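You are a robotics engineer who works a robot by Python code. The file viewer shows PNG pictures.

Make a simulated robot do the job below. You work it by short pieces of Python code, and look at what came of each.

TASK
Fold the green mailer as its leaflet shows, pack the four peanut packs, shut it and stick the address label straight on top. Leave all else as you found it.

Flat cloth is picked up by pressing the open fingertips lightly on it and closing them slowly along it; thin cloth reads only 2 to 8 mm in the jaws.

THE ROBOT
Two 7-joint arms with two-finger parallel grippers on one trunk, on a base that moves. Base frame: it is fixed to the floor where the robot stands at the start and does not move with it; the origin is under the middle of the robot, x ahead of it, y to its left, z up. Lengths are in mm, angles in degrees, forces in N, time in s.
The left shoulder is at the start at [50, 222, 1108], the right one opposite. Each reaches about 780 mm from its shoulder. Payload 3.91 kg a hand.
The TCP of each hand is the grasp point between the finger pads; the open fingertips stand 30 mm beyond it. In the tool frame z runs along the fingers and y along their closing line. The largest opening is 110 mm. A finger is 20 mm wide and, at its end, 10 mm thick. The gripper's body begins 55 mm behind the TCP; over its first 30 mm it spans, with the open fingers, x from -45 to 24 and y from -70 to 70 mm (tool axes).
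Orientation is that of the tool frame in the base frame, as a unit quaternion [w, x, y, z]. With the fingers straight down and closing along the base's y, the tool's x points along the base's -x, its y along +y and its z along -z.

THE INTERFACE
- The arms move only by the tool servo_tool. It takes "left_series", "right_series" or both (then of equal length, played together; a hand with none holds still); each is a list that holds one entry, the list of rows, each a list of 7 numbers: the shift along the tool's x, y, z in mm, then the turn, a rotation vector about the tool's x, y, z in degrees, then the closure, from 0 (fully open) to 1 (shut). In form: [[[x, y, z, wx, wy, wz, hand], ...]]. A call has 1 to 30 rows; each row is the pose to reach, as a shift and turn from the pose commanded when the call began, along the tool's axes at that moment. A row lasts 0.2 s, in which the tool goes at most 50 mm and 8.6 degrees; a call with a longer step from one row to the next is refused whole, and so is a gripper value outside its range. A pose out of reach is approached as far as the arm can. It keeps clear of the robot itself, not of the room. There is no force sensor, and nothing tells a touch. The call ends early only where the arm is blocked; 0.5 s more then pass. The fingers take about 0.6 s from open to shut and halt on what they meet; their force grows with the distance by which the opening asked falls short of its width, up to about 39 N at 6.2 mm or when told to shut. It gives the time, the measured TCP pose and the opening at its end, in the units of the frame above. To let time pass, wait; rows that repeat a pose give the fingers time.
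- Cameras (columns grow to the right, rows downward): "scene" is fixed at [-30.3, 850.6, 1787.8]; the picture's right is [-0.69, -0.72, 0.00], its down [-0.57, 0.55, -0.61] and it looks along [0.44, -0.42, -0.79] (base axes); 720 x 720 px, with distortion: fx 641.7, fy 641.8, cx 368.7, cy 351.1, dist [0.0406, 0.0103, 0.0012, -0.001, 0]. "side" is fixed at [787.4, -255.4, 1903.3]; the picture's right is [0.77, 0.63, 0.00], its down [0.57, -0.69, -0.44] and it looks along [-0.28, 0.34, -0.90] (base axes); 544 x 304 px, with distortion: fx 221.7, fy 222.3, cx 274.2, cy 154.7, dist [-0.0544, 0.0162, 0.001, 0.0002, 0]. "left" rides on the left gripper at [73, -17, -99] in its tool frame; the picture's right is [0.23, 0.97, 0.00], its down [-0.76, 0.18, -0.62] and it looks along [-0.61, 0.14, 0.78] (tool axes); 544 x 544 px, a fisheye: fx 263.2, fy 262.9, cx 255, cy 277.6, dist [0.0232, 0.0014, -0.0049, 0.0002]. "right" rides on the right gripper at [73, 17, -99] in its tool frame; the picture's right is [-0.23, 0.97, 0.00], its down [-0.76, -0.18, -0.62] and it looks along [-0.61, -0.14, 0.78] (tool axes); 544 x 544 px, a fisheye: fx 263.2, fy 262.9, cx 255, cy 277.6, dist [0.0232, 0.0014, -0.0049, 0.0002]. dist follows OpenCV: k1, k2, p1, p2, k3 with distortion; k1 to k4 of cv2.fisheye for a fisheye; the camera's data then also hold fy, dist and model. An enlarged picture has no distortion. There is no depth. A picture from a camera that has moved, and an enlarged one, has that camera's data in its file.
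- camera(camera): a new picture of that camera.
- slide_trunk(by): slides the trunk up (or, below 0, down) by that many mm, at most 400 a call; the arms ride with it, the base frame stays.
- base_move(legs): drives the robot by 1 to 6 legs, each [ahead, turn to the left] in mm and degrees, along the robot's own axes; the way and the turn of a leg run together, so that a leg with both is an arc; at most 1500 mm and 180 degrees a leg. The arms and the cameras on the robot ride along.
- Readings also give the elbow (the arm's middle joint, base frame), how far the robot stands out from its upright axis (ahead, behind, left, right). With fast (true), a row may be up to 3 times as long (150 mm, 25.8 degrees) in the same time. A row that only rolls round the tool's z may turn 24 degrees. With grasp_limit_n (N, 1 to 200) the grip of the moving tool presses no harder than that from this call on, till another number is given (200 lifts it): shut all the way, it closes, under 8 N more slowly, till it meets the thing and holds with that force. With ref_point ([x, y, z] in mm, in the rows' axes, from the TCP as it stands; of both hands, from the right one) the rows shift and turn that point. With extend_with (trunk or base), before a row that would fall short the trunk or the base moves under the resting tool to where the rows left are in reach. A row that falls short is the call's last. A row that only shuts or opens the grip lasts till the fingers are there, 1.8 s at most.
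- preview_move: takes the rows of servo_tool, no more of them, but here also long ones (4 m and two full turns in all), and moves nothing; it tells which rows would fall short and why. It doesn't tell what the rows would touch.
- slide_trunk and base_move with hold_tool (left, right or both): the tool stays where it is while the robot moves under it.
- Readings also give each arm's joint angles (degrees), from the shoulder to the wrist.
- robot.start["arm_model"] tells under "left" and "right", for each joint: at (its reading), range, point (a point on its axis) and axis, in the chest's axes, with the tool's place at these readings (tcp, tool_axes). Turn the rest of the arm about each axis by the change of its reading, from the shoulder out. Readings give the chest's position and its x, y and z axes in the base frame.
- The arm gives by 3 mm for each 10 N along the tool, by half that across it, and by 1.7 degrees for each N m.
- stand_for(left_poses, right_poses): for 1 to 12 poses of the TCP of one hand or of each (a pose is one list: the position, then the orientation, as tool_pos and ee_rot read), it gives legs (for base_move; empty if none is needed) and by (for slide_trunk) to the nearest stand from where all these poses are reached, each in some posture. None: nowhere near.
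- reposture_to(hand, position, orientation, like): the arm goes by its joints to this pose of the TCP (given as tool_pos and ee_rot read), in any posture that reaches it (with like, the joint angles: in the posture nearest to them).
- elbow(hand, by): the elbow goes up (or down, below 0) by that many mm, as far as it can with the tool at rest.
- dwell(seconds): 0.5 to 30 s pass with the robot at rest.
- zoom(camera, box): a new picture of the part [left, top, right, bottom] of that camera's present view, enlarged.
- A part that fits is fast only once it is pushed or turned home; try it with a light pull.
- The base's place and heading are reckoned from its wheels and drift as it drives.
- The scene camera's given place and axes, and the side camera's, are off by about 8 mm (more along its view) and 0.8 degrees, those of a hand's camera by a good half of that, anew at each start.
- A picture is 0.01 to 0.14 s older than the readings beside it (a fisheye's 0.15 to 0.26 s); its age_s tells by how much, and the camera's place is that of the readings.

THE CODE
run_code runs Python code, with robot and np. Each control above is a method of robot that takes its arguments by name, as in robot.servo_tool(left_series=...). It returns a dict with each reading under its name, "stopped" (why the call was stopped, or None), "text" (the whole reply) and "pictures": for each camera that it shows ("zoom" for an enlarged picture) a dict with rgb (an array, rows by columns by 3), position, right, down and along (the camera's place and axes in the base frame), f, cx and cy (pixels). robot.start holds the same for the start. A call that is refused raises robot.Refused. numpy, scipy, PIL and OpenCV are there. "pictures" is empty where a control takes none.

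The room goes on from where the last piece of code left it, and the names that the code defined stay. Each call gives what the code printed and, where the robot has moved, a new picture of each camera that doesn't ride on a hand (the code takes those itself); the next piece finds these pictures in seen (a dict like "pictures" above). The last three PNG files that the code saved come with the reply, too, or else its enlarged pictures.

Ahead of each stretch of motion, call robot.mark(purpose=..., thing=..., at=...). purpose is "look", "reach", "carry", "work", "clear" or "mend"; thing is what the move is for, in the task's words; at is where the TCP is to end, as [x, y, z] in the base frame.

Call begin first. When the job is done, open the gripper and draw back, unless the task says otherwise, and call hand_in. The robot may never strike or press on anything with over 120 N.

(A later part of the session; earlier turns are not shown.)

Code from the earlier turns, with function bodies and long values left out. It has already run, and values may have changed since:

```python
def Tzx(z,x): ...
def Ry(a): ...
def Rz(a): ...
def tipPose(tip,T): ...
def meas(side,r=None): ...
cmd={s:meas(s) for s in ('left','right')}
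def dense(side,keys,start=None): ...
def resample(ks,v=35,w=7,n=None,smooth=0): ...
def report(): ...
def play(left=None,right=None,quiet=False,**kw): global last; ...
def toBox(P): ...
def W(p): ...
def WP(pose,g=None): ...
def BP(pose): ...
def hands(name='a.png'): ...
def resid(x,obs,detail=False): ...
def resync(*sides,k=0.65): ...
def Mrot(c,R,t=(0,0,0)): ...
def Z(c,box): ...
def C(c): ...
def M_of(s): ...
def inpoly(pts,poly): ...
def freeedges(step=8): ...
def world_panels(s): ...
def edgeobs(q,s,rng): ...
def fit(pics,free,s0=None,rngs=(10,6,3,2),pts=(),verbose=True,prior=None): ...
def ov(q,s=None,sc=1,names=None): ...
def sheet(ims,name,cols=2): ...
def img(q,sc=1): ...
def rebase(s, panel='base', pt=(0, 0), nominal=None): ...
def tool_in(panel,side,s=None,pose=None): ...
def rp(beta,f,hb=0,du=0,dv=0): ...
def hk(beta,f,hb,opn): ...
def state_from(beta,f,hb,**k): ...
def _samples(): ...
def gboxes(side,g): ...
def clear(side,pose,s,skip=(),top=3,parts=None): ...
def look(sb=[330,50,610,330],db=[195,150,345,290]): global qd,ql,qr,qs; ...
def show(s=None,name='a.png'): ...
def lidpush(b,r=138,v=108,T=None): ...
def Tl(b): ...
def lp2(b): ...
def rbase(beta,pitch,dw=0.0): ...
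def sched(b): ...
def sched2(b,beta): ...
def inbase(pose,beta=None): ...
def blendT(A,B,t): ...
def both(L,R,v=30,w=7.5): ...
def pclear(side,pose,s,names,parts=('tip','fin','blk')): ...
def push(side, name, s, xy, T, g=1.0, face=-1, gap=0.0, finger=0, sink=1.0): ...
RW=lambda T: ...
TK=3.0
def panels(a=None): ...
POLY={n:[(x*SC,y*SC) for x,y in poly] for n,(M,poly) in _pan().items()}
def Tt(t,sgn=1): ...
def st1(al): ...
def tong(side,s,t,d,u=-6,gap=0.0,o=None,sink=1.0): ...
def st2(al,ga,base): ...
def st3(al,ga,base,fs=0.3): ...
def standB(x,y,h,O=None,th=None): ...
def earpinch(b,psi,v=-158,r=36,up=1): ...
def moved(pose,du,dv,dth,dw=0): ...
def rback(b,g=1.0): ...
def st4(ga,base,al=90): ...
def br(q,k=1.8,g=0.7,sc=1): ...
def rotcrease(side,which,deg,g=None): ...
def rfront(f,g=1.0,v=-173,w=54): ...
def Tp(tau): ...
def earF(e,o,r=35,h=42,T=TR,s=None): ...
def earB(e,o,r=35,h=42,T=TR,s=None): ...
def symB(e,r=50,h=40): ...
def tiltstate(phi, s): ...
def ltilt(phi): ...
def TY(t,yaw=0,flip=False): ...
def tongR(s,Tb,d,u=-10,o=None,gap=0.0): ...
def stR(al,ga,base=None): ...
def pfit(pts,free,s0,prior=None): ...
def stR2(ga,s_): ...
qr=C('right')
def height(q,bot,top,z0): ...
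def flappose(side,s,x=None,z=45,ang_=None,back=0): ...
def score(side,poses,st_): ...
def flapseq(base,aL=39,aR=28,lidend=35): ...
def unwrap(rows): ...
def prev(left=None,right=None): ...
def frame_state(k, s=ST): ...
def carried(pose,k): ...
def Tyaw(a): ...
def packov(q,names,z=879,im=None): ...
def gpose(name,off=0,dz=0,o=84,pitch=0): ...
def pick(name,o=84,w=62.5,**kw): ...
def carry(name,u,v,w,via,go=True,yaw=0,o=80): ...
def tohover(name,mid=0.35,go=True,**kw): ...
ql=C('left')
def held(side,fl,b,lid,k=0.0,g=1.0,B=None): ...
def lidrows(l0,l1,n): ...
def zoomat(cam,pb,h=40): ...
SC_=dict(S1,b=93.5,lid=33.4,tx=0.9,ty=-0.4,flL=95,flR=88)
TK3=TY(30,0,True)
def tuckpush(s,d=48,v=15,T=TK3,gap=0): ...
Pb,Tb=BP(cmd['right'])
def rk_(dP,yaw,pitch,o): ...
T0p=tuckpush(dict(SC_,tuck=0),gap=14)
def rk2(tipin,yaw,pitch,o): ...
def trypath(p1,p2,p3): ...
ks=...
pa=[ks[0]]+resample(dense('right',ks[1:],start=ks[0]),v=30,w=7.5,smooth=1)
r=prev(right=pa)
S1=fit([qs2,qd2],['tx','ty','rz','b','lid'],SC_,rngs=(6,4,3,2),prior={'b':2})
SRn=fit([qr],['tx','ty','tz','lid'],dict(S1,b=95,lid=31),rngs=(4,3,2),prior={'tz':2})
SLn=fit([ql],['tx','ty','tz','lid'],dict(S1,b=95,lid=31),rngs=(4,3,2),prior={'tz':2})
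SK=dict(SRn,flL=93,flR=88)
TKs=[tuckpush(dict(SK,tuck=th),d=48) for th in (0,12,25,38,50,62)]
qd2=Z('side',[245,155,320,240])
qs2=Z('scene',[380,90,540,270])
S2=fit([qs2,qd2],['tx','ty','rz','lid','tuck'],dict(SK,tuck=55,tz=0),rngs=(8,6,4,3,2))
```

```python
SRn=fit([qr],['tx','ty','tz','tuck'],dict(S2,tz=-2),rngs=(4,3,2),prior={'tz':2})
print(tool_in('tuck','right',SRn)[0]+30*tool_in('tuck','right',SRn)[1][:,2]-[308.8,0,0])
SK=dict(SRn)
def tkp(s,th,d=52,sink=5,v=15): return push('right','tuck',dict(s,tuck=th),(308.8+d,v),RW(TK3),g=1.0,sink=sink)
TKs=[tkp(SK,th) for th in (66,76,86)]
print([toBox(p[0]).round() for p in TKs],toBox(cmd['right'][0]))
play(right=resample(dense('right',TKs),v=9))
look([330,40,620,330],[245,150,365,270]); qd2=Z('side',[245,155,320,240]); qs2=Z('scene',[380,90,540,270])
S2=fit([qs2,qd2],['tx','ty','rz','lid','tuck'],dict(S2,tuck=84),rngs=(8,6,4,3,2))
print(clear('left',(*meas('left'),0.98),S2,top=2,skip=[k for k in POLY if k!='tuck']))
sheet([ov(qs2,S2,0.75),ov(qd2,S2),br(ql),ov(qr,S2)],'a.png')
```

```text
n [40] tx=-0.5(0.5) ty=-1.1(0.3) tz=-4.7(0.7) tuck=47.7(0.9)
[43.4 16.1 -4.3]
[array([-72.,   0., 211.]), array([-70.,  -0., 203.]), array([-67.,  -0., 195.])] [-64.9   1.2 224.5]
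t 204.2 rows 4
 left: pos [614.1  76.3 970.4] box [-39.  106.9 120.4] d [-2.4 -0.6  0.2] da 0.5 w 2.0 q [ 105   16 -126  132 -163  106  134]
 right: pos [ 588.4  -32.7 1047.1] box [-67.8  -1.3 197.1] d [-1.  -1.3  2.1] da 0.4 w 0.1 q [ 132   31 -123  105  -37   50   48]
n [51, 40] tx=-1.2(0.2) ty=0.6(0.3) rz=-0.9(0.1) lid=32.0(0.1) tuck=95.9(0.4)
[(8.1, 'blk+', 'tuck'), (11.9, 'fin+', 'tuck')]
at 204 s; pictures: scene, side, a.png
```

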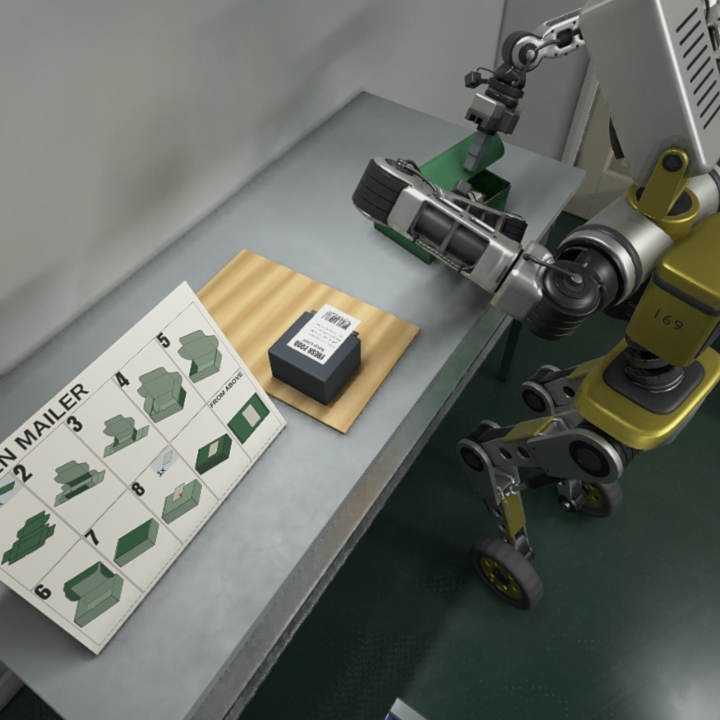

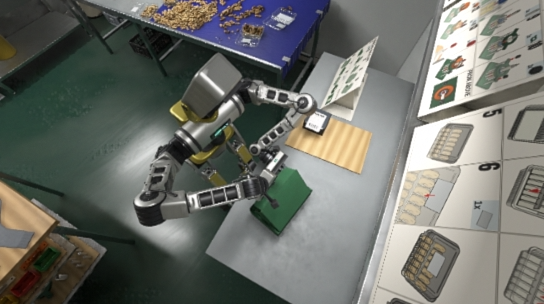

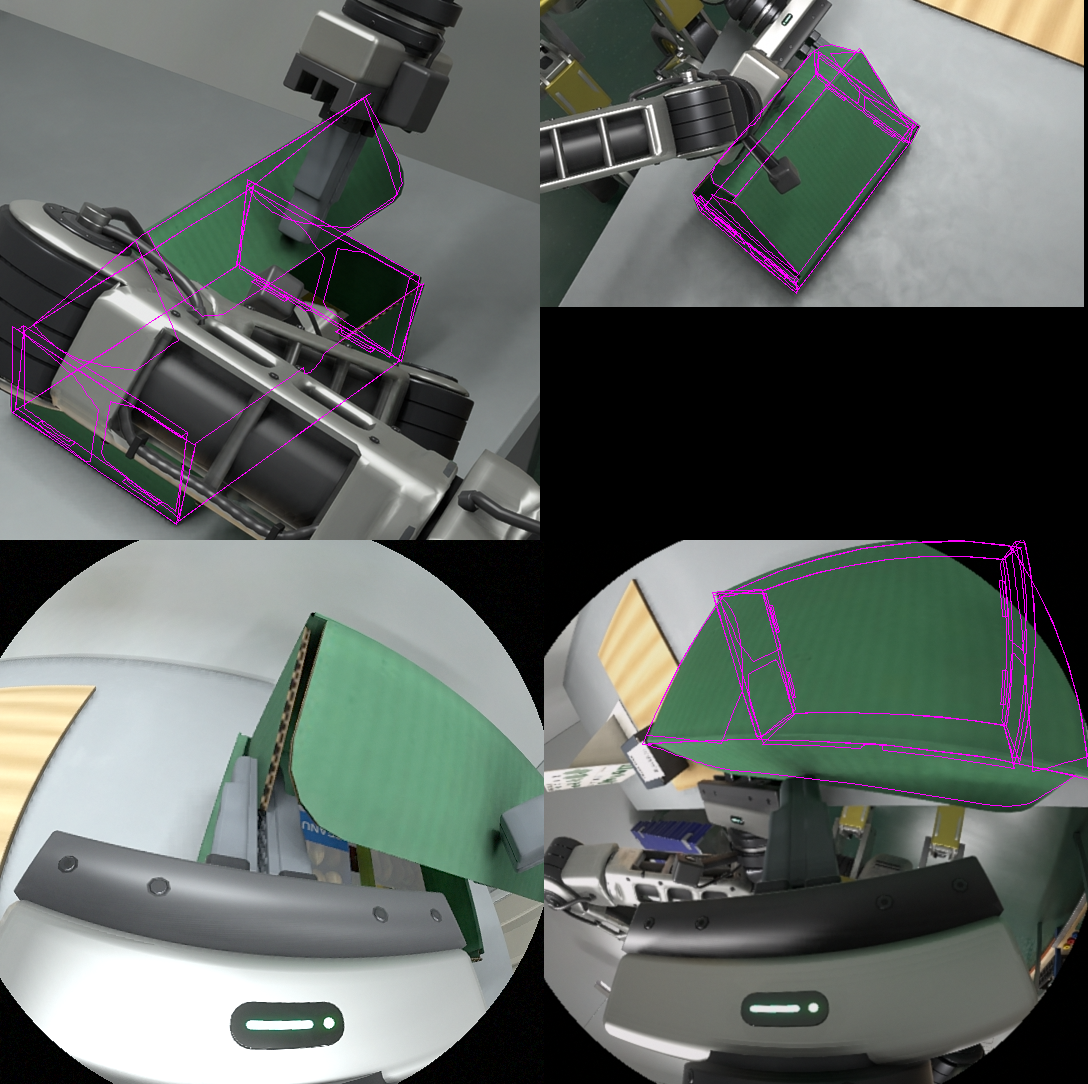

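```python
SRn=fit([qr],['tx','ty','tz'],dict(S2,tz=-2),rngs=(3,2),prior={'tz':2})
p_,T_=tool_in('tuck','right',dict(S2,tz=-2)); print([ (p_+T_@[x,y,30]-[308.8,0,0]).round(1) for x in (-10,10) for y in (-10,10)])
SK=dict(S2,tz=-2,flL=90,flR=88)
print(toBox(tkp(SK,96,d=52,sink=2)[0]),toBox(cmd['right'][0]))
Rb=tkp(SK,80,d=46,sink=1.5); print(toBox(Rb[0]))
S80=dict(SK,tuck=80,tz=0)
Pl,Tl=BP(cmd['left']); tipl=Pl+30*Tl[:,2]
def lk_(dP,yaw,pitch,o): return WP(tipPose(tipl+np.array(dP,float),Rz(yaw)@Ry(pitch)@Tl),1-o/110)
TS=Tzx([0,-np.sin(np.radians(20)),-np.cos(np.radians(20))],[0,-np.cos(np.radians(20)),np.sin(np.radians(20))])
def stop(X,v=45,w=45,o=70): return WP(tipPose([X+16+o/2,v,w],TS),1-o/110)
def lpath(p1,p2):
    ks=[lk_([0,3,0],0,0,24),lk_(-52*Tl[:,2]+[0,5,0],0,p1,24),lk_([-58,50,12],-10,p2,24),lk_([-25,95,20],-32,p2+14,30),
        WP(tipPose([70,185,115],blendT(Rz(-32)@Ry(p2+14)@Tl,TS,0.65)),1-60/110),stop(100,110,85),stop(98,55,55)]
    return [ks[0]]+resample(dense('left',ks[1:],start=ks[0]),v=30,w=7.8,smooth=1)
for pp in [(0,10),(3,14),(5,18)]:
    pl=lpath(*pp); print(pp,[clear('left',p,S80,top=1)[0] for p in pl])
    r=prev(left=pl+[stop(75)],right=[Rb])
    if 'every row' in r['text']: break
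```

```text
n [41] tx=-4.0(1.2) ty=1.2(0.8) tz=-2.0(1.5)
[array([ 56.2,  20.7, -21.7]), array([ 62.9,   3.4, -14.1]), array([41.6, 21. , -8.1]), array([48.3,  3.7, -0.5])]
[-65.2   1.6 194.9] [-66.8  -0.1 195. ]
[-65.4   1.6 209.7]
(0, 10) [(6.6, 'fin-', 'flL'), (7.7, 'tip-', 'flL'), (2.1, 'tip+', 'flL'), (12.2, 'tip+', 'flL'), (26.9, 'tip+', 'flL'), (40.0, 'tip+', 'flL'), (52.3, 'tip+', 'flL'), (53.6, 'tip+', 'flL'), (55.2, 'tip+', 'flL'), (53.7, 'tip+', 'flL'), (50.5, 'tip+', 'flL'), (48.4, 'tip+', 'flL'), (43.6, 'tip+', 'flL'), (36.7, 'tip+', 'flL'), (29.3, 'tip+', 'lid'), (19.8, 'tip+', 'flL'), (12.0, 'tip+', 'wL'), (19.7, 'tip+', 'wL'), (25.9, 'fin+', 'back'), (23.3, 'fin+', 'back')]
21 rows: left hand would fall short: row 4, 5, 6, 7, 8, 9, 10, 11, 12 (row 4: joint 4 at its end (1 is at the shoulder); short by 27.0 mm and 7.0 degrees; another posture of the arm reaches the last pose; with extend_with the robot looks for a place from which the rows are in reach)
(3, 14) [(6.6, 'fin-', 'flL'), (7.7, 'tip-', 'flL'), (2.1, 'tip+', 'flL'), (10.7, 'tip+', 'flL'), (25.3, 'tip+', 'flL'), (38.6, 'tip+', 'flL'), (50.8, 'tip+', 'flL'), (53.3, 'tip+', 'flL'), (54.9, 'tip+', 'flL'), (53.8, 'tip+', 'flL'), (50.5, 'tip+', 'flL'), (48.4, 'tip+', 'flL'), (43.7, 'tip+', 'flL'), (36.6, 'tip+', 'flL'), (29.1, 'tip+', 'flL'), (19.8, 'tip+', 'flL'), (12.0, 'tip+', 'wL'), (19.9, 'tip+', 'wL'), (25.9, 'fin+', 'back'), (23.3, 'fin+', 'back')]
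21 rows: left hand would fall short: row 4, 5, 6, 7, 8, 9, 10, 11 (row 4: joint 4 at its end (1 is at the shoulder); short by 26.0 mm and 7.0 degrees; another posture of the arm reaches the last pose; with extend_with the robot looks for a place from which the rows are in reach)
(5, 18) [(6.6, 'fin-', 'flL'), (7.6, 'tip-', 'flL'), (2.1, 'tip+', 'flL'), (8.1, 'tip+', 'flL'), (23.0, 'tip+', 'flL'), (36.6, 'tip+', 'flL'), (48.7, 'tip+', 'flL'), (52.9, 'tip+', 'flL'), (54.5, 'tip+', 'flL'), (54.2, 'tip+', 'flL'), (50.7, 'tip+', 'flL'), (48.5, 'tip+', 'flL'), (44.0, 'tip+', 'flL'), (36.8, 'tip+', 'flL'), (29.2, 'tip+', 'flL'), (19.9, 'tip+', 'flL'), (12.2, 'tip+', 'wL'), (20.0, 'tip+', 'wL'), (25.9, 'fin+', 'back'), (23.3, 'fin+', 'back')]
21 rows: left hand would fall short: row 4, 5, 6, 7, 8, 9, 10, 11 (row 4: joint 4 at its end (1 is at the shoulder); short by 24.0 mm and 7.0 degrees; another posture of the arm reaches the last pose; with extend_with the robot looks for a place from which the rows are in reach)
at 204 s; pictures: scene, side
```

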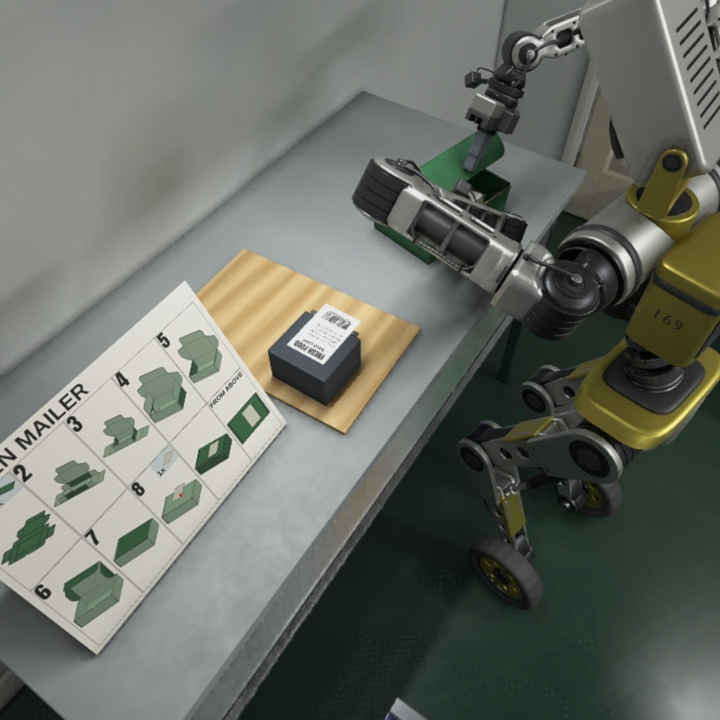

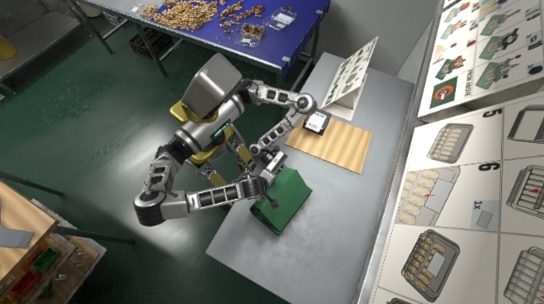

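```python
print(tipl)
def lk2(tipin,yaw,pitch,o):
    T=Rz(yaw)@Ry(pitch)@Tl; yi=T[:,1] if T[1,1]<0 else -T[:,1]
    return WP(tipPose(np.array(tipin,float)-yi*o/2,T),1-o/110)
def lpath(p1,p2,p3,du=0):
    ks=[lk_([0,3,0],0,0,26),lk2([-9+du,86,113],-10,p1,52),lk2([-16+du,78,114],-25,p2,74),lk2([-36,80,114],-40,p3,76),lk2([-60,106,116],-53,p3+3,58),lk2([-45,160,122],-64,p3+12,45),
        WP(tipPose([70,190,115],blendT(Rz(-64)@Ry(p3+12)@Tl,TS,0.55)),1-60/110),stop(103,115,85),stop(98,55,55)]
    return [ks[0]]+resample(dense('left',ks[1:],start=ks[0]),v=30,w=7.6,smooth=1)
for pp in [(4,7,10),(6,10,13),(8,13,16),(10,16,19)]:
    pl=lpath(*pp); print(pp,[clear('left',p,S80,top=1)[0] for p in pl[:11]])
    r=prev(left=pl+[stop(75)],right=[Rb])
    if 'every row' in r['text']: break
```

```text
[ -7.4 109.2 113.4]
(4, 7, 10) [(6.8, 'body', 'tuck'), (6.0, 'body', 'tuck'), (5.1, 'body', 'tuck'), (4.9, 'body', 'tuck'), (10.5, 'body', 'tuck'), (15.1, 'fin+', 'flL'), (11.8, 'fin+', 'flL'), (8.7, 'tip+', 'flL'), (6.0, 'tip+', 'flL'), (23.7, 'tip+', 'flL'), (37.5, 'tip+', 'flL')]
21 rows: left hand would fall short: row 4, 5, 6, 7, 8, 9, 10, 11, 12, 13, 14, 15, 16, 17, 18 (row 4: joint 3, 5 at its end (1 is at the shoulder); short by 6.0 mm and 8.0 degrees; another posture of the arm reaches the last pose; with extend_with the robot looks for a place from which the rows are in reach)
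(6, 10, 13) [(6.8, 'body', 'tuck'), (4.2, 'body', 'tuck'), (2.0, 'body', 'tuck'), (1.1, 'body', 'tuck'), (6.6, 'body', 'tuck'), (13.1, 'blk+', 'tuck'), (12.2, 'fin+', 'flL'), (9.0, 'tip+', 'flL'), (4.4, 'tip+', 'flL'), (22.2, 'tip+', 'flL'), (36.3, 'tip+', 'flL')]
21 rows: left hand would fall short: row 4, 5, 6, 7, 8, 9, 10, 11, 12, 13 (row 4: joint 3, 5 at its end (1 is at the shoulder); short by 4.0 mm and 5.0 degrees; another posture of the arm reaches the last pose; with extend_with the robot looks for a place from which the rows are in reach)
(8, 13, 16) [(6.8, 'body', 'tuck'), (2.7, 'body', 'tuck'), (-0.6, 'body', 'tuck'), (-0.9, 'body', 'tuck'), (3.2, 'body', 'tuck'), (8.5, 'blk+', 'tuck'), (12.8, 'fin+', 'flL'), (8.9, 'fin+', 'flL'), (4.0, 'tip+', 'flL'), (20.0, 'tip+', 'flL'), (34.7, 'tip+', 'flL')]
21 rows: left hand would fall short: row 5, 6, 7, 8 (row 5: joint 5 at its end (1 is at the shoulder); short by 4.0 mm and 9.0 degrees; another posture of the arm reaches the last pose; with extend_with the robot looks for a place from which the rows are in reach)
(10, 16, 19) [(6.8, 'body', 'tuck'), (1.6, 'body', 'tuck'), (-2.9, 'body', 'tuck'), (-2.3, 'body', 'tuck'), (1.2, 'body', 'tuck'), (4.0, 'blk+', 'tuck'), (11.6, 'blk+', 'tuck'), (9.5, 'fin+', 'flL'), (4.2, 'tip+', 'flL'), (16.2, 'tip+', 'flL'), (32.8, 'tip+', 'flL')]
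21 rows: every row is in reach
at 204 s; pictures: scene, side
```

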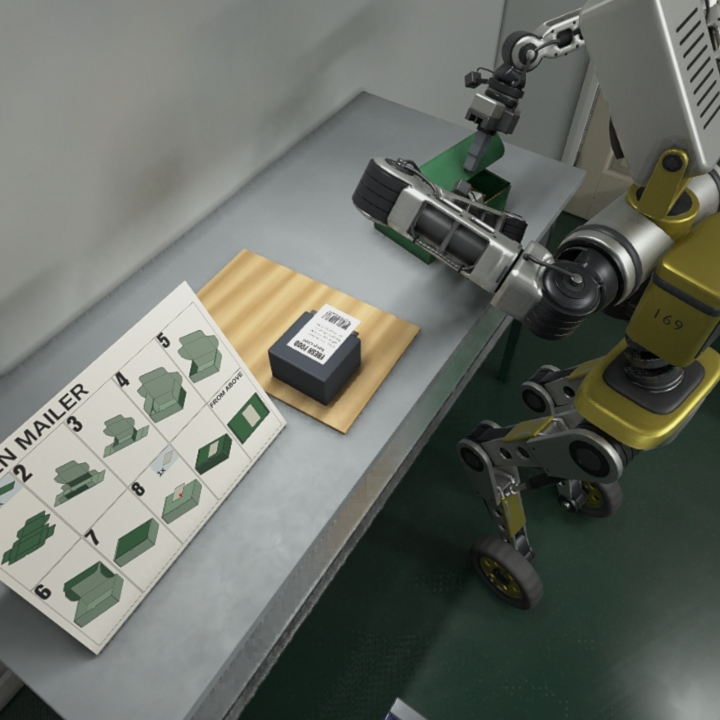

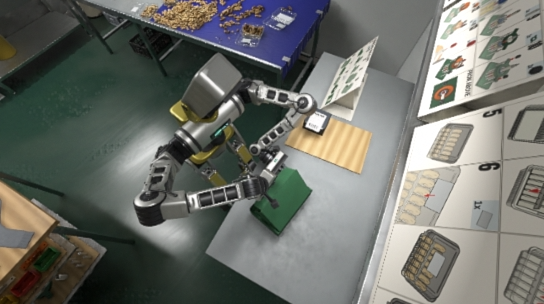

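```python
def lpath(p1,p2,p3,du=-10):
    ks=[lk_([0,3,0],0,0,26),lk2([-12+du,86,102],-8,p1,52),lk2([-20+du,78,99],-23,p2,72),lk2([-38+du,80,101],-40,p3,74),lk2([-62+du,106,106],-54,p3+3,56),lk2([-48,160,118],-64,p3+10,45),
        WP(tipPose([70,190,115],blendT(Rz(-64)@Ry(p3+10)@Tl,TS,0.55)),1-60/110),stop(103,115,85),stop(98,55,55)]
    return [ks[0]]+resample(dense('left',ks[1:],start=ks[0]),v=30,w=7.6,smooth=1)
for pp in [(8,14,18),(10,17,21),(12,20,24)]:
    pl=lpath(*pp); print(pp,[clear('left',p,S80,top=1)[0] for p in pl[:12]])
    r=prev(left=pl+[stop(75)],right=[Rb])
    if 'every row' in r['text']: break
```

```text
(8, 14, 18) [(6.8, 'body', 'tuck'), (12.4, 'body', 'tuck'), (15.4, 'body', 'tuck'), (14.6, 'body', 'tuck'), (16.5, 'body', 'tuck'), (21.0, 'body', 'tuck'), (22.0, 'fin+', 'flL'), (21.5, 'tip+', 'front'), (17.5, 'tip+', 'flL'), (21.6, 'tip+', 'flL'), (33.7, 'tip+', 'flL'), (43.1, 'tip+', 'flL')]
21 rows: left hand would fall short: row 5, 6 (row 5: joint 3, 5 at its end (1 is at the shoulder); short by 4.0 mm and 8.0 degrees; another posture of the arm reaches the last pose; with extend_with the robot looks for a place from which the rows are in reach)
(10, 17, 21) [(6.8, 'body', 'tuck'), (9.6, 'body', 'tuck'), (11.9, 'body', 'tuck'), (10.8, 'body', 'tuck'), (11.3, 'body', 'tuck'), (15.1, 'body', 'tuck'), (20.0, 'body', 'tuck'), (21.0, 'fin+', 'flL'), (20.7, 'tip+', 'flL'), (15.4, 'tip+', 'flL'), (24.9, 'tip+', 'flL'), (38.6, 'tip+', 'flL')]
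22 rows: every row is in reach
at 204 s; pictures: scene, side
```

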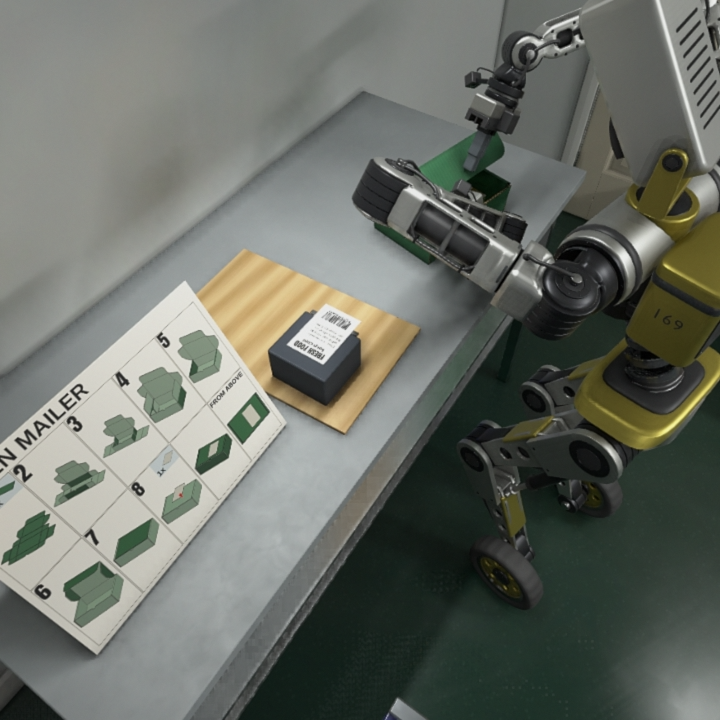

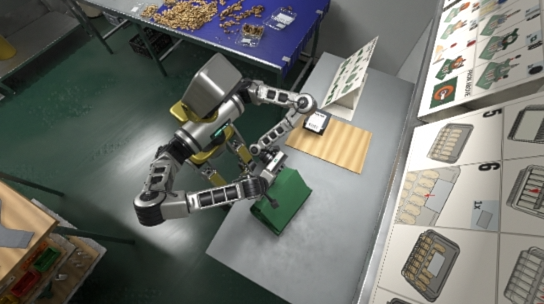

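```python
robot.mark(purpose='clear',thing='left flap of the green mailer lid',at=pl[10][0].tolist())
L_=(*cmd['left'],1.0)
play(left=[L_,L_,(*cmd['left'],1-12/110),pl[0]],right=resample(dense('right',[Rb]),n=2))
look([330,40,620,330],[245,150,365,270]); qd2=Z('side',[245,155,320,240]); qs2=Z('scene',[380,90,540,270])
S2=fit([qs2,qd2],['tx','ty','rz','b','lid','tuck'],dict(S2,tuck=80),rngs=(8,6,4,3,2),prior={'b':4})
print([clear('left',p,dict(S2,flL=88),top=1)[0] for p in pl[:12]])
sheet([ov(qs2,S2,0.75),ov(qd2,S2),br(ql),ov(qr,S2)],'a.png')
```

```text
t 205.7 rows 4
 left: pos [615.   79.2 971. ] box [-38.  109.8 121. ] d [-1.4 -0.7  0.8] da 0.1 w 25.9 q [ 107   15 -127  132 -161  105  136]
 right: pos [ 589.4  -31.6 1060. ] box [-66.7  -0.3 210. ] d [-1.3 -1.9  0.3] da 0.4 w 0.1 q [ 133   31 -122  104  -36   52   48]
n [52, 43] tx=4.9(0.2) ty=2.0(0.2) rz=1.0(0.1) b=90.9(0.8) lid=36.7(1.2) tuck=77.4(1.1)
[(5.7, 'tip-', 'flL'), (13.9, 'tip-', 'flL'), (17.4, 'body', 'tuck'), (16.7, 'body', 'tuck'), (17.5, 'body', 'tuck'), (21.0, 'body', 'tuck'), (21.3, 'tip-', 'flL'), (19.6, 'tip-', 'flL'), (20.3, 'tip+', 'front'), (19.3, 'tip+', 'flL'), (24.8, 'tip+', 'flL'), (36.2, 'tip+', 'flL')]
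at 206 s; pictures: scene, side, a.png
```

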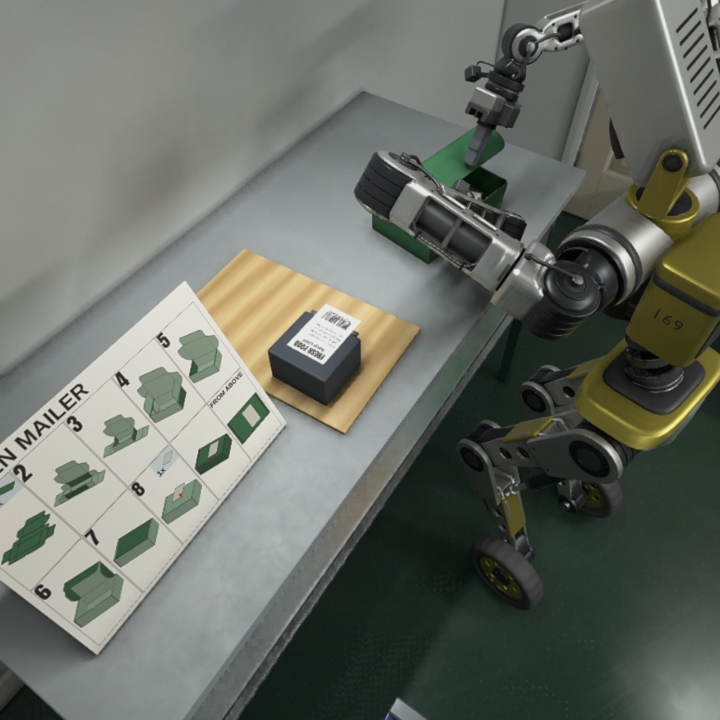

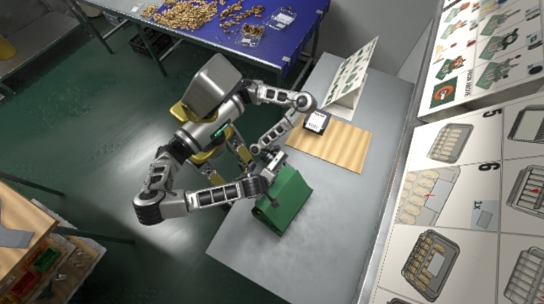

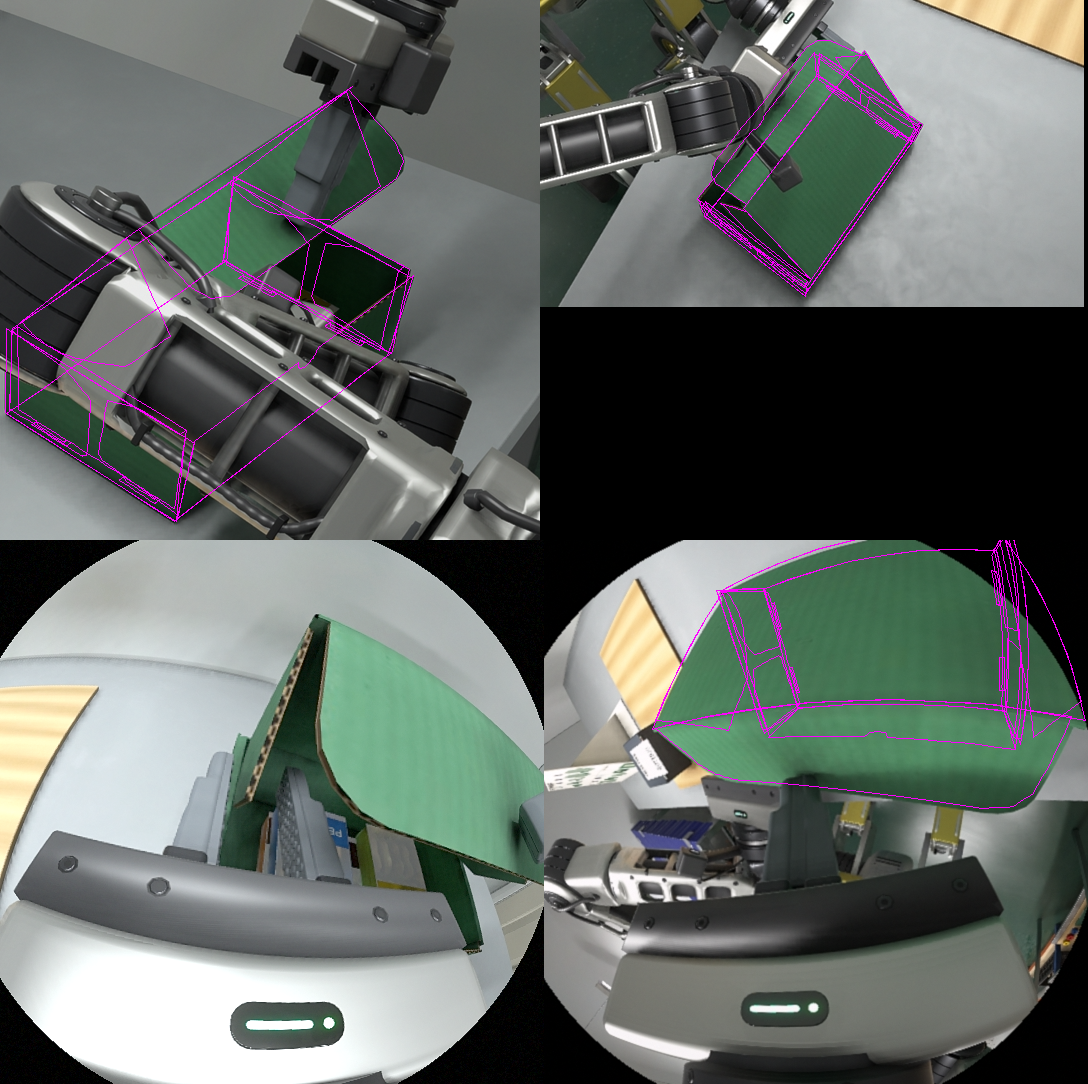

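```python
print(report())
print(S2)
import inspect
qs,qd,ql,qr=look([330,40,620,330],[245,150,365,270])
sheet([ov(qs,S2,1),ov(qd,S2,1),ov(ql,S2,1.3),ov(qr,S2,1.3)],'a.png')
```

```text
left: pos [615.   79.2 971. ] box [-38.  109.8 121. ] d [-1.4 -0.7  0.8] da 0.1 w 25.9 q [ 107   15 -127  132 -161  105  136]
 right: pos [ 589.4  -31.6 1060. ] box [-66.7  -0.3 210. ] d [-1.3 -1.9  0.3] da 0.4 w 0.1 q [ 133   31 -122  104  -36   52   48]
None
{'tx': np.float64(4.942085639751157), 'ty': np.float64(1.9836099643311744), 'tz': 0, 'rx': np.float64(0.0), 'ry': np.float64(0.0), 'rz': np.float64(0.9963163102398155), 'f': 84.6, 'b': np.float64(90.94003216155086), 'lid': np.float64(36.70915705751657), 'tuck': np.float64(77.40496598538492), 'feL': 90, 'feR': 90, 'beL': 90, 'beR': 90, 'wL': 90, 'sL': 90, 'iL': 90, 'wR': 90, 'sR': 90, 'iR': 90, 'flL': 93, 'flR': 88}
at 206 s; pictures: a.png
```

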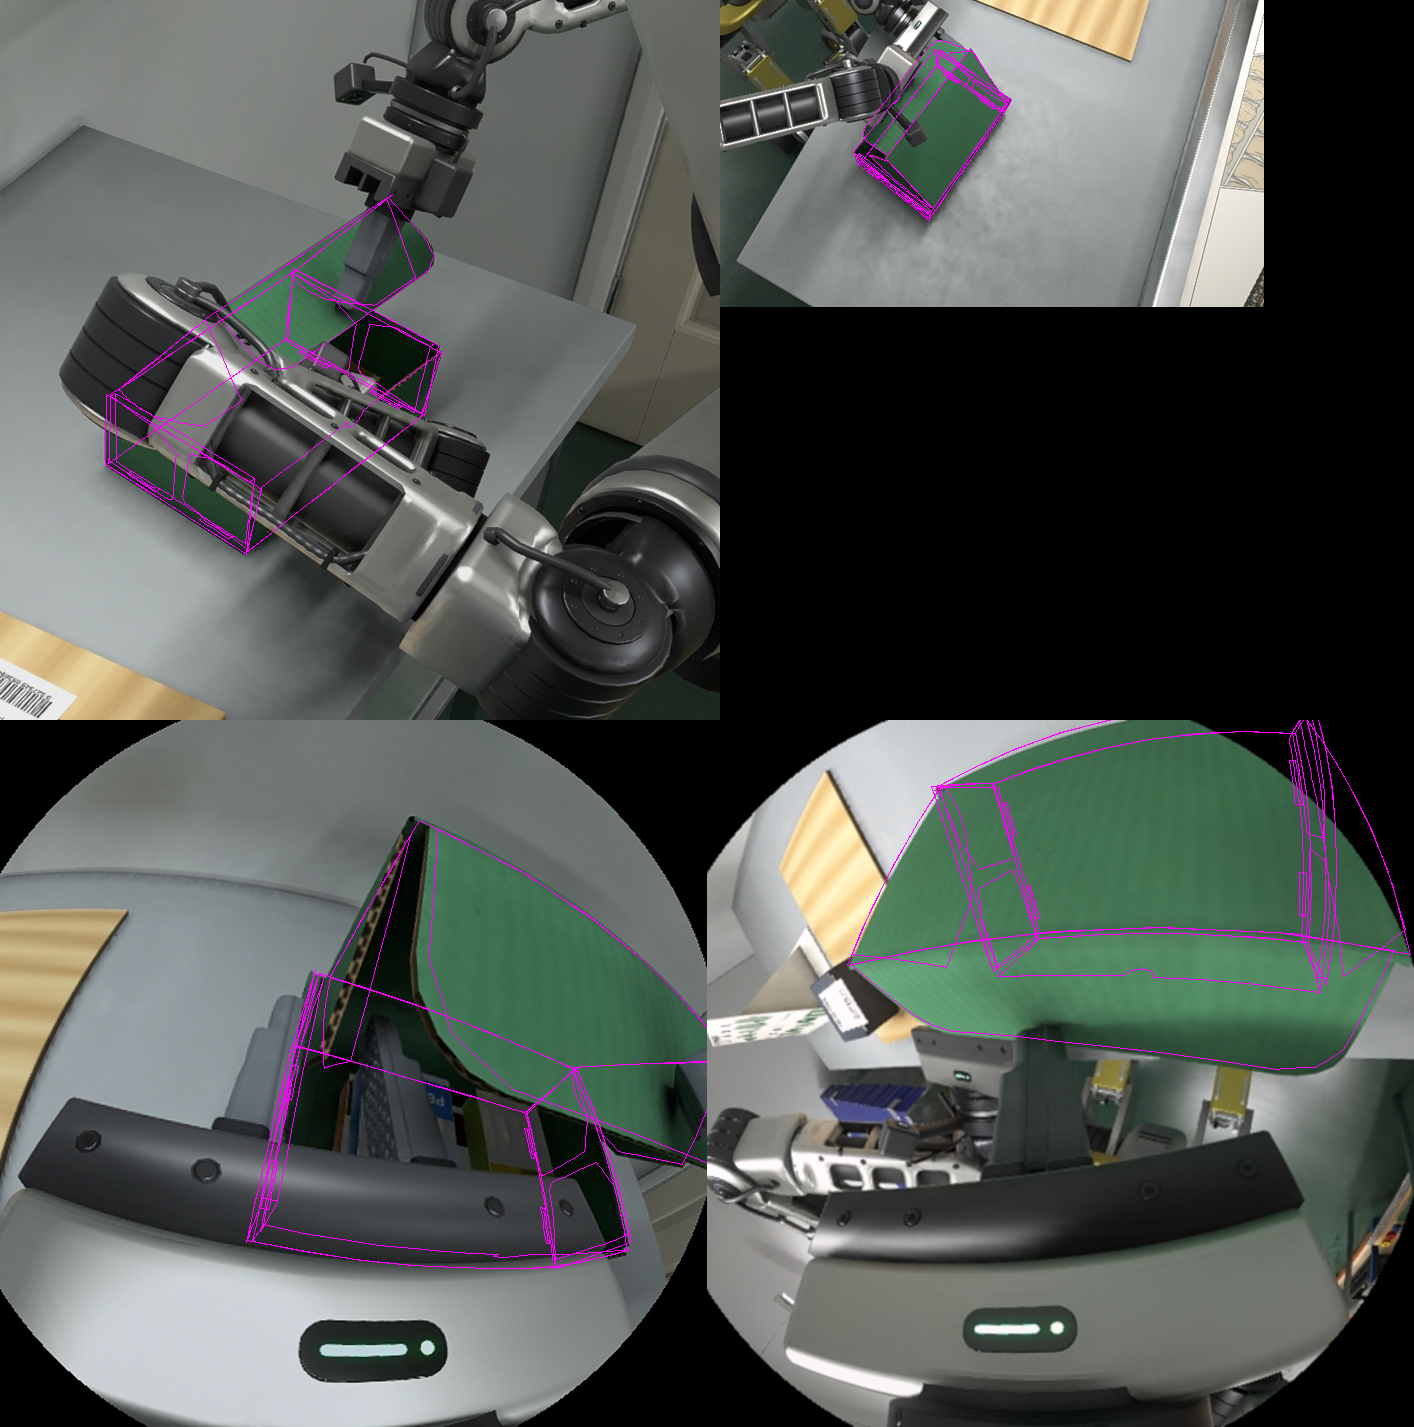

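```python
print(len(pl))
for i,p in enumerate(pl):
    try:
        print(i,np.round(toBox(p[0]),1),np.round(p[1][:,2],2),np.round(p[1][:,0],2),round(p[2],2),clear('left',BP(p),S2) )
    except Exception as e:
        print(i,e); break
```

```text
21
0 not enough values to unpack (expected 3, got 2)
at 206 s; pictures: none, as the robot has not moved
```

```python
for i,p in enumerate(pl):
    print(i,np.round(toBox(p[0]),1),np.round(p[1][:,2],2),np.round(p[1][:,0],2),round(p[2],2),clear('left',p,S2) )
print(TS, TK)
wp=world_panels(S2)
print(wp.keys())
for n in ['b','lid','tuck','f']:
    if n in wp:
        M=wp[n][0]; print(n,np.round(toBox((M@np.array([*wp[n][1][0][:2],0,1]))[:3]),1))
```

```text
0 [-36.6 110.5 120.2] [ 1.   0.1 -0.2] [0.2 0.1 1. ] 0.76 [(10.4, 'body', 'tuck'), (11.1, 'tip+', 'flL'), (11.2, 'fin+', 'flL')]
1 [-43.  112.6 115.9] [ 0.9  0.  -0.3] [0.3 0.1 0.9] 0.63 [(15.7, 'body', 'tuck'), (16.4, 'fin+', 'flL'), (16.8, 'tip+', 'flL')]
2 [-46.2 115.  113.3] [ 0.9 -0.1 -0.4] [0.4 0.  0.9] 0.51 [(17.4, 'body', 'tuck'), (17.8, 'tip-', 'sL'), (17.8, 'tip-', 'wL')]
3 [-45.2 117.9 112.8] [ 0.9 -0.2 -0.5] [ 0.5 -0.1  0.9] 0.43 [(16.7, 'body', 'tuck'), (20.5, 'tip-', 'sL'), (20.5, 'tip-', 'wL')]
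4 [-44.2 120.4 113.4] [ 0.8 -0.3 -0.5] [ 0.5 -0.1  0.9] 0.37 [(17.5, 'body', 'tuck'), (22.4, 'tip-', 'sL'), (22.5, 'tip-', 'wL')]
5 [-44.7 122.5 114.6] [ 0.8 -0.4 -0.5] [ 0.5 -0.2  0.8] 0.34 [(21.0, 'body', 'tuck'), (22.6, 'tip-', 'sL'), (22.6, 'tip-', 'wL')]
6 [-47.  125.  116.4] [ 0.7 -0.4 -0.6] [ 0.5 -0.3  0.8] 0.34 [(22.0, 'tip-', 'wL'), (22.1, 'tip-', 'sL'), (24.1, 'fin+', 'flL')]
7 [-52.9 130.5 119. ] [ 0.6 -0.5 -0.6] [ 0.5 -0.3  0.8] 0.38 [(22.7, 'tip+', 'front'), (23.2, 'tip-', 'sL'), (23.2, 'tip-', 'wL')]
8 [-61.  141.  122.7] [ 0.6 -0.6 -0.6] [ 0.4 -0.4  0.8] 0.46 [(20.3, 'tip+', 'front'), (21.0, 'tip+', 'iL'), (21.0, 'tip+', 'sL')]
9 [-56.  160.8 129.3] [ 0.5 -0.6 -0.6] [ 0.4 -0.5  0.8] 0.53 [(21.6, 'tip+', 'flL'), (24.0, 'tip+', 'sL'), (24.0, 'tip+', 'wL')]
10 [-39.1 181.7 135.8] [ 0.4 -0.6 -0.7] [ 0.4 -0.6  0.7] 0.56 [(30.0, 'tip+', 'flL'), (39.1, 'tip+', 'sL'), (39.1, 'tip+', 'wL')]
11 [-13.2 193.9 139.1] [ 0.3 -0.6 -0.7] [ 0.3 -0.7  0.7] 0.56 [(41.4, 'tip+', 'flL'), (51.6, 'tip+', 'sL'), (51.6, 'tip+', 'wL')]
12 [ 15.3 198.  139.6] [ 0.3 -0.6 -0.8] [ 0.3 -0.7  0.6] 0.52 [(46.0, 'tip+', 'flL'), (54.7, 'tip+', 'sL'), (54.7, 'tip+', 'wL')]
13 [ 43.6 200.  139.5] [ 0.2 -0.5 -0.8] [ 0.3 -0.8  0.6] 0.48 [(49.3, 'tip+', 'flL'), (53.8, 'tip+', 'lid'), (55.8, 'tip+', 'sL')]
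14 [ 70.7 190.9 135.9] [ 0.1 -0.5 -0.9] [ 0.2 -0.8  0.5] 0.45 [(42.2, 'tip+', 'flL'), (43.0, 'tip+', 'lid'), (47.6, 'tip+', 'sL')]
15 [ 95.4 178.2 131.3] [ 0.1 -0.5 -0.9] [ 0.2 -0.9  0.5] 0.42 [(32.0, 'tip+', 'flL'), (32.0, 'tip+', 'lid'), (36.9, 'tip+', 'sL')]
16 [116.3 159.3 124.8] [ 0.1 -0.4 -0.9] [ 0.1 -0.9  0.4] 0.4 [(19.3, 'tip+', 'flL'), (19.3, 'tip+', 'lid'), (22.8, 'tip+', 'sL')]
17 [135.4 139.4 117.6] [ 0.  -0.4 -0.9] [ 0.1 -0.9  0.4] 0.38 [(12.3, 'tip+', 'wL'), (15.3, 'tip+', 'back'), (15.5, 'tip+', 'sL')]
18 [149.3 116.1 108.1] [ 0.  -0.3 -0.9] [ 0.  -0.9  0.3] 0.37 [(21.9, 'tip+', 'back'), (21.9, 'tip+', 'lid'), (22.4, 'tip+', 'wL')]
19 [151.1  91.   96. ] [ 0.  -0.3 -0.9] [ 0.  -0.9  0.3] 0.36 [(19.0, 'fin+', 'back'), (19.0, 'fin+', 'lid'), (22.7, 'tip+', 'back')]
20 [149.   65.3  83.2] [ 0.  -0.3 -0.9] [ 0.  -0.9  0.3] 0.36 [(14.4, 'fin+', 'back'), (14.4, 'fin+', 'lid'), (19.9, 'tip+', 'back')]
[[ 0.  -1.   0. ]
 [-0.9 -0.  -0.3]
 [ 0.3  0.  -0.9]] 3.0
dict_keys(['base', 'front', 'back', 'lid', 'tuck', 'feL', 'beL', 'wL', 'sL', 'iL', 'flL', 'slot0L', 'slot1L', 'feR', 'beR', 'wR', 'sR', 'iR', 'flR', 'slot0R', 'slot1R'])
lid [  86.2 -109.3   77.6]
tuck [  -9.9 -105.6  200.2]
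at 206 s; pictures: none, as the robot has not moved
```

```python
r=prev(left=pl[1:])
if 'every row' in r['text']:
    robot.mark(purpose='reach',thing='back wall of the green mailer, to steady it',at=[float(x) for x in pl[-1][0]])
    play(left=pl[1:])
    qs,qd,ql,qr=look([330,40,620,330],[245,150,365,270])
    sheet([ov(qs,S2,1),ov(qd,S2,1),ov(ql,S2,1.3),ov(qr,S2,1.3)],'a.png')
```

```text
20 rows: every row is in reach
t 210.6 rows 20
 left: pos [803.9  39.  934.8] box [149.7  64.3  84.8] d [ 0.7 -0.9  1.6] da 0.4 w 69.3 q [  93   -4 -113   17  -48   80  -70]
 right: pos [ 589.6  -31.5 1060.2] box [-66.5  -0.2 210.2] d [-1.1 -1.8  0.5] da 0.4 w 0.1 q [ 132   31 -122  104  -36   52   48]
at 211 s; pictures: scene, side, a.png
```

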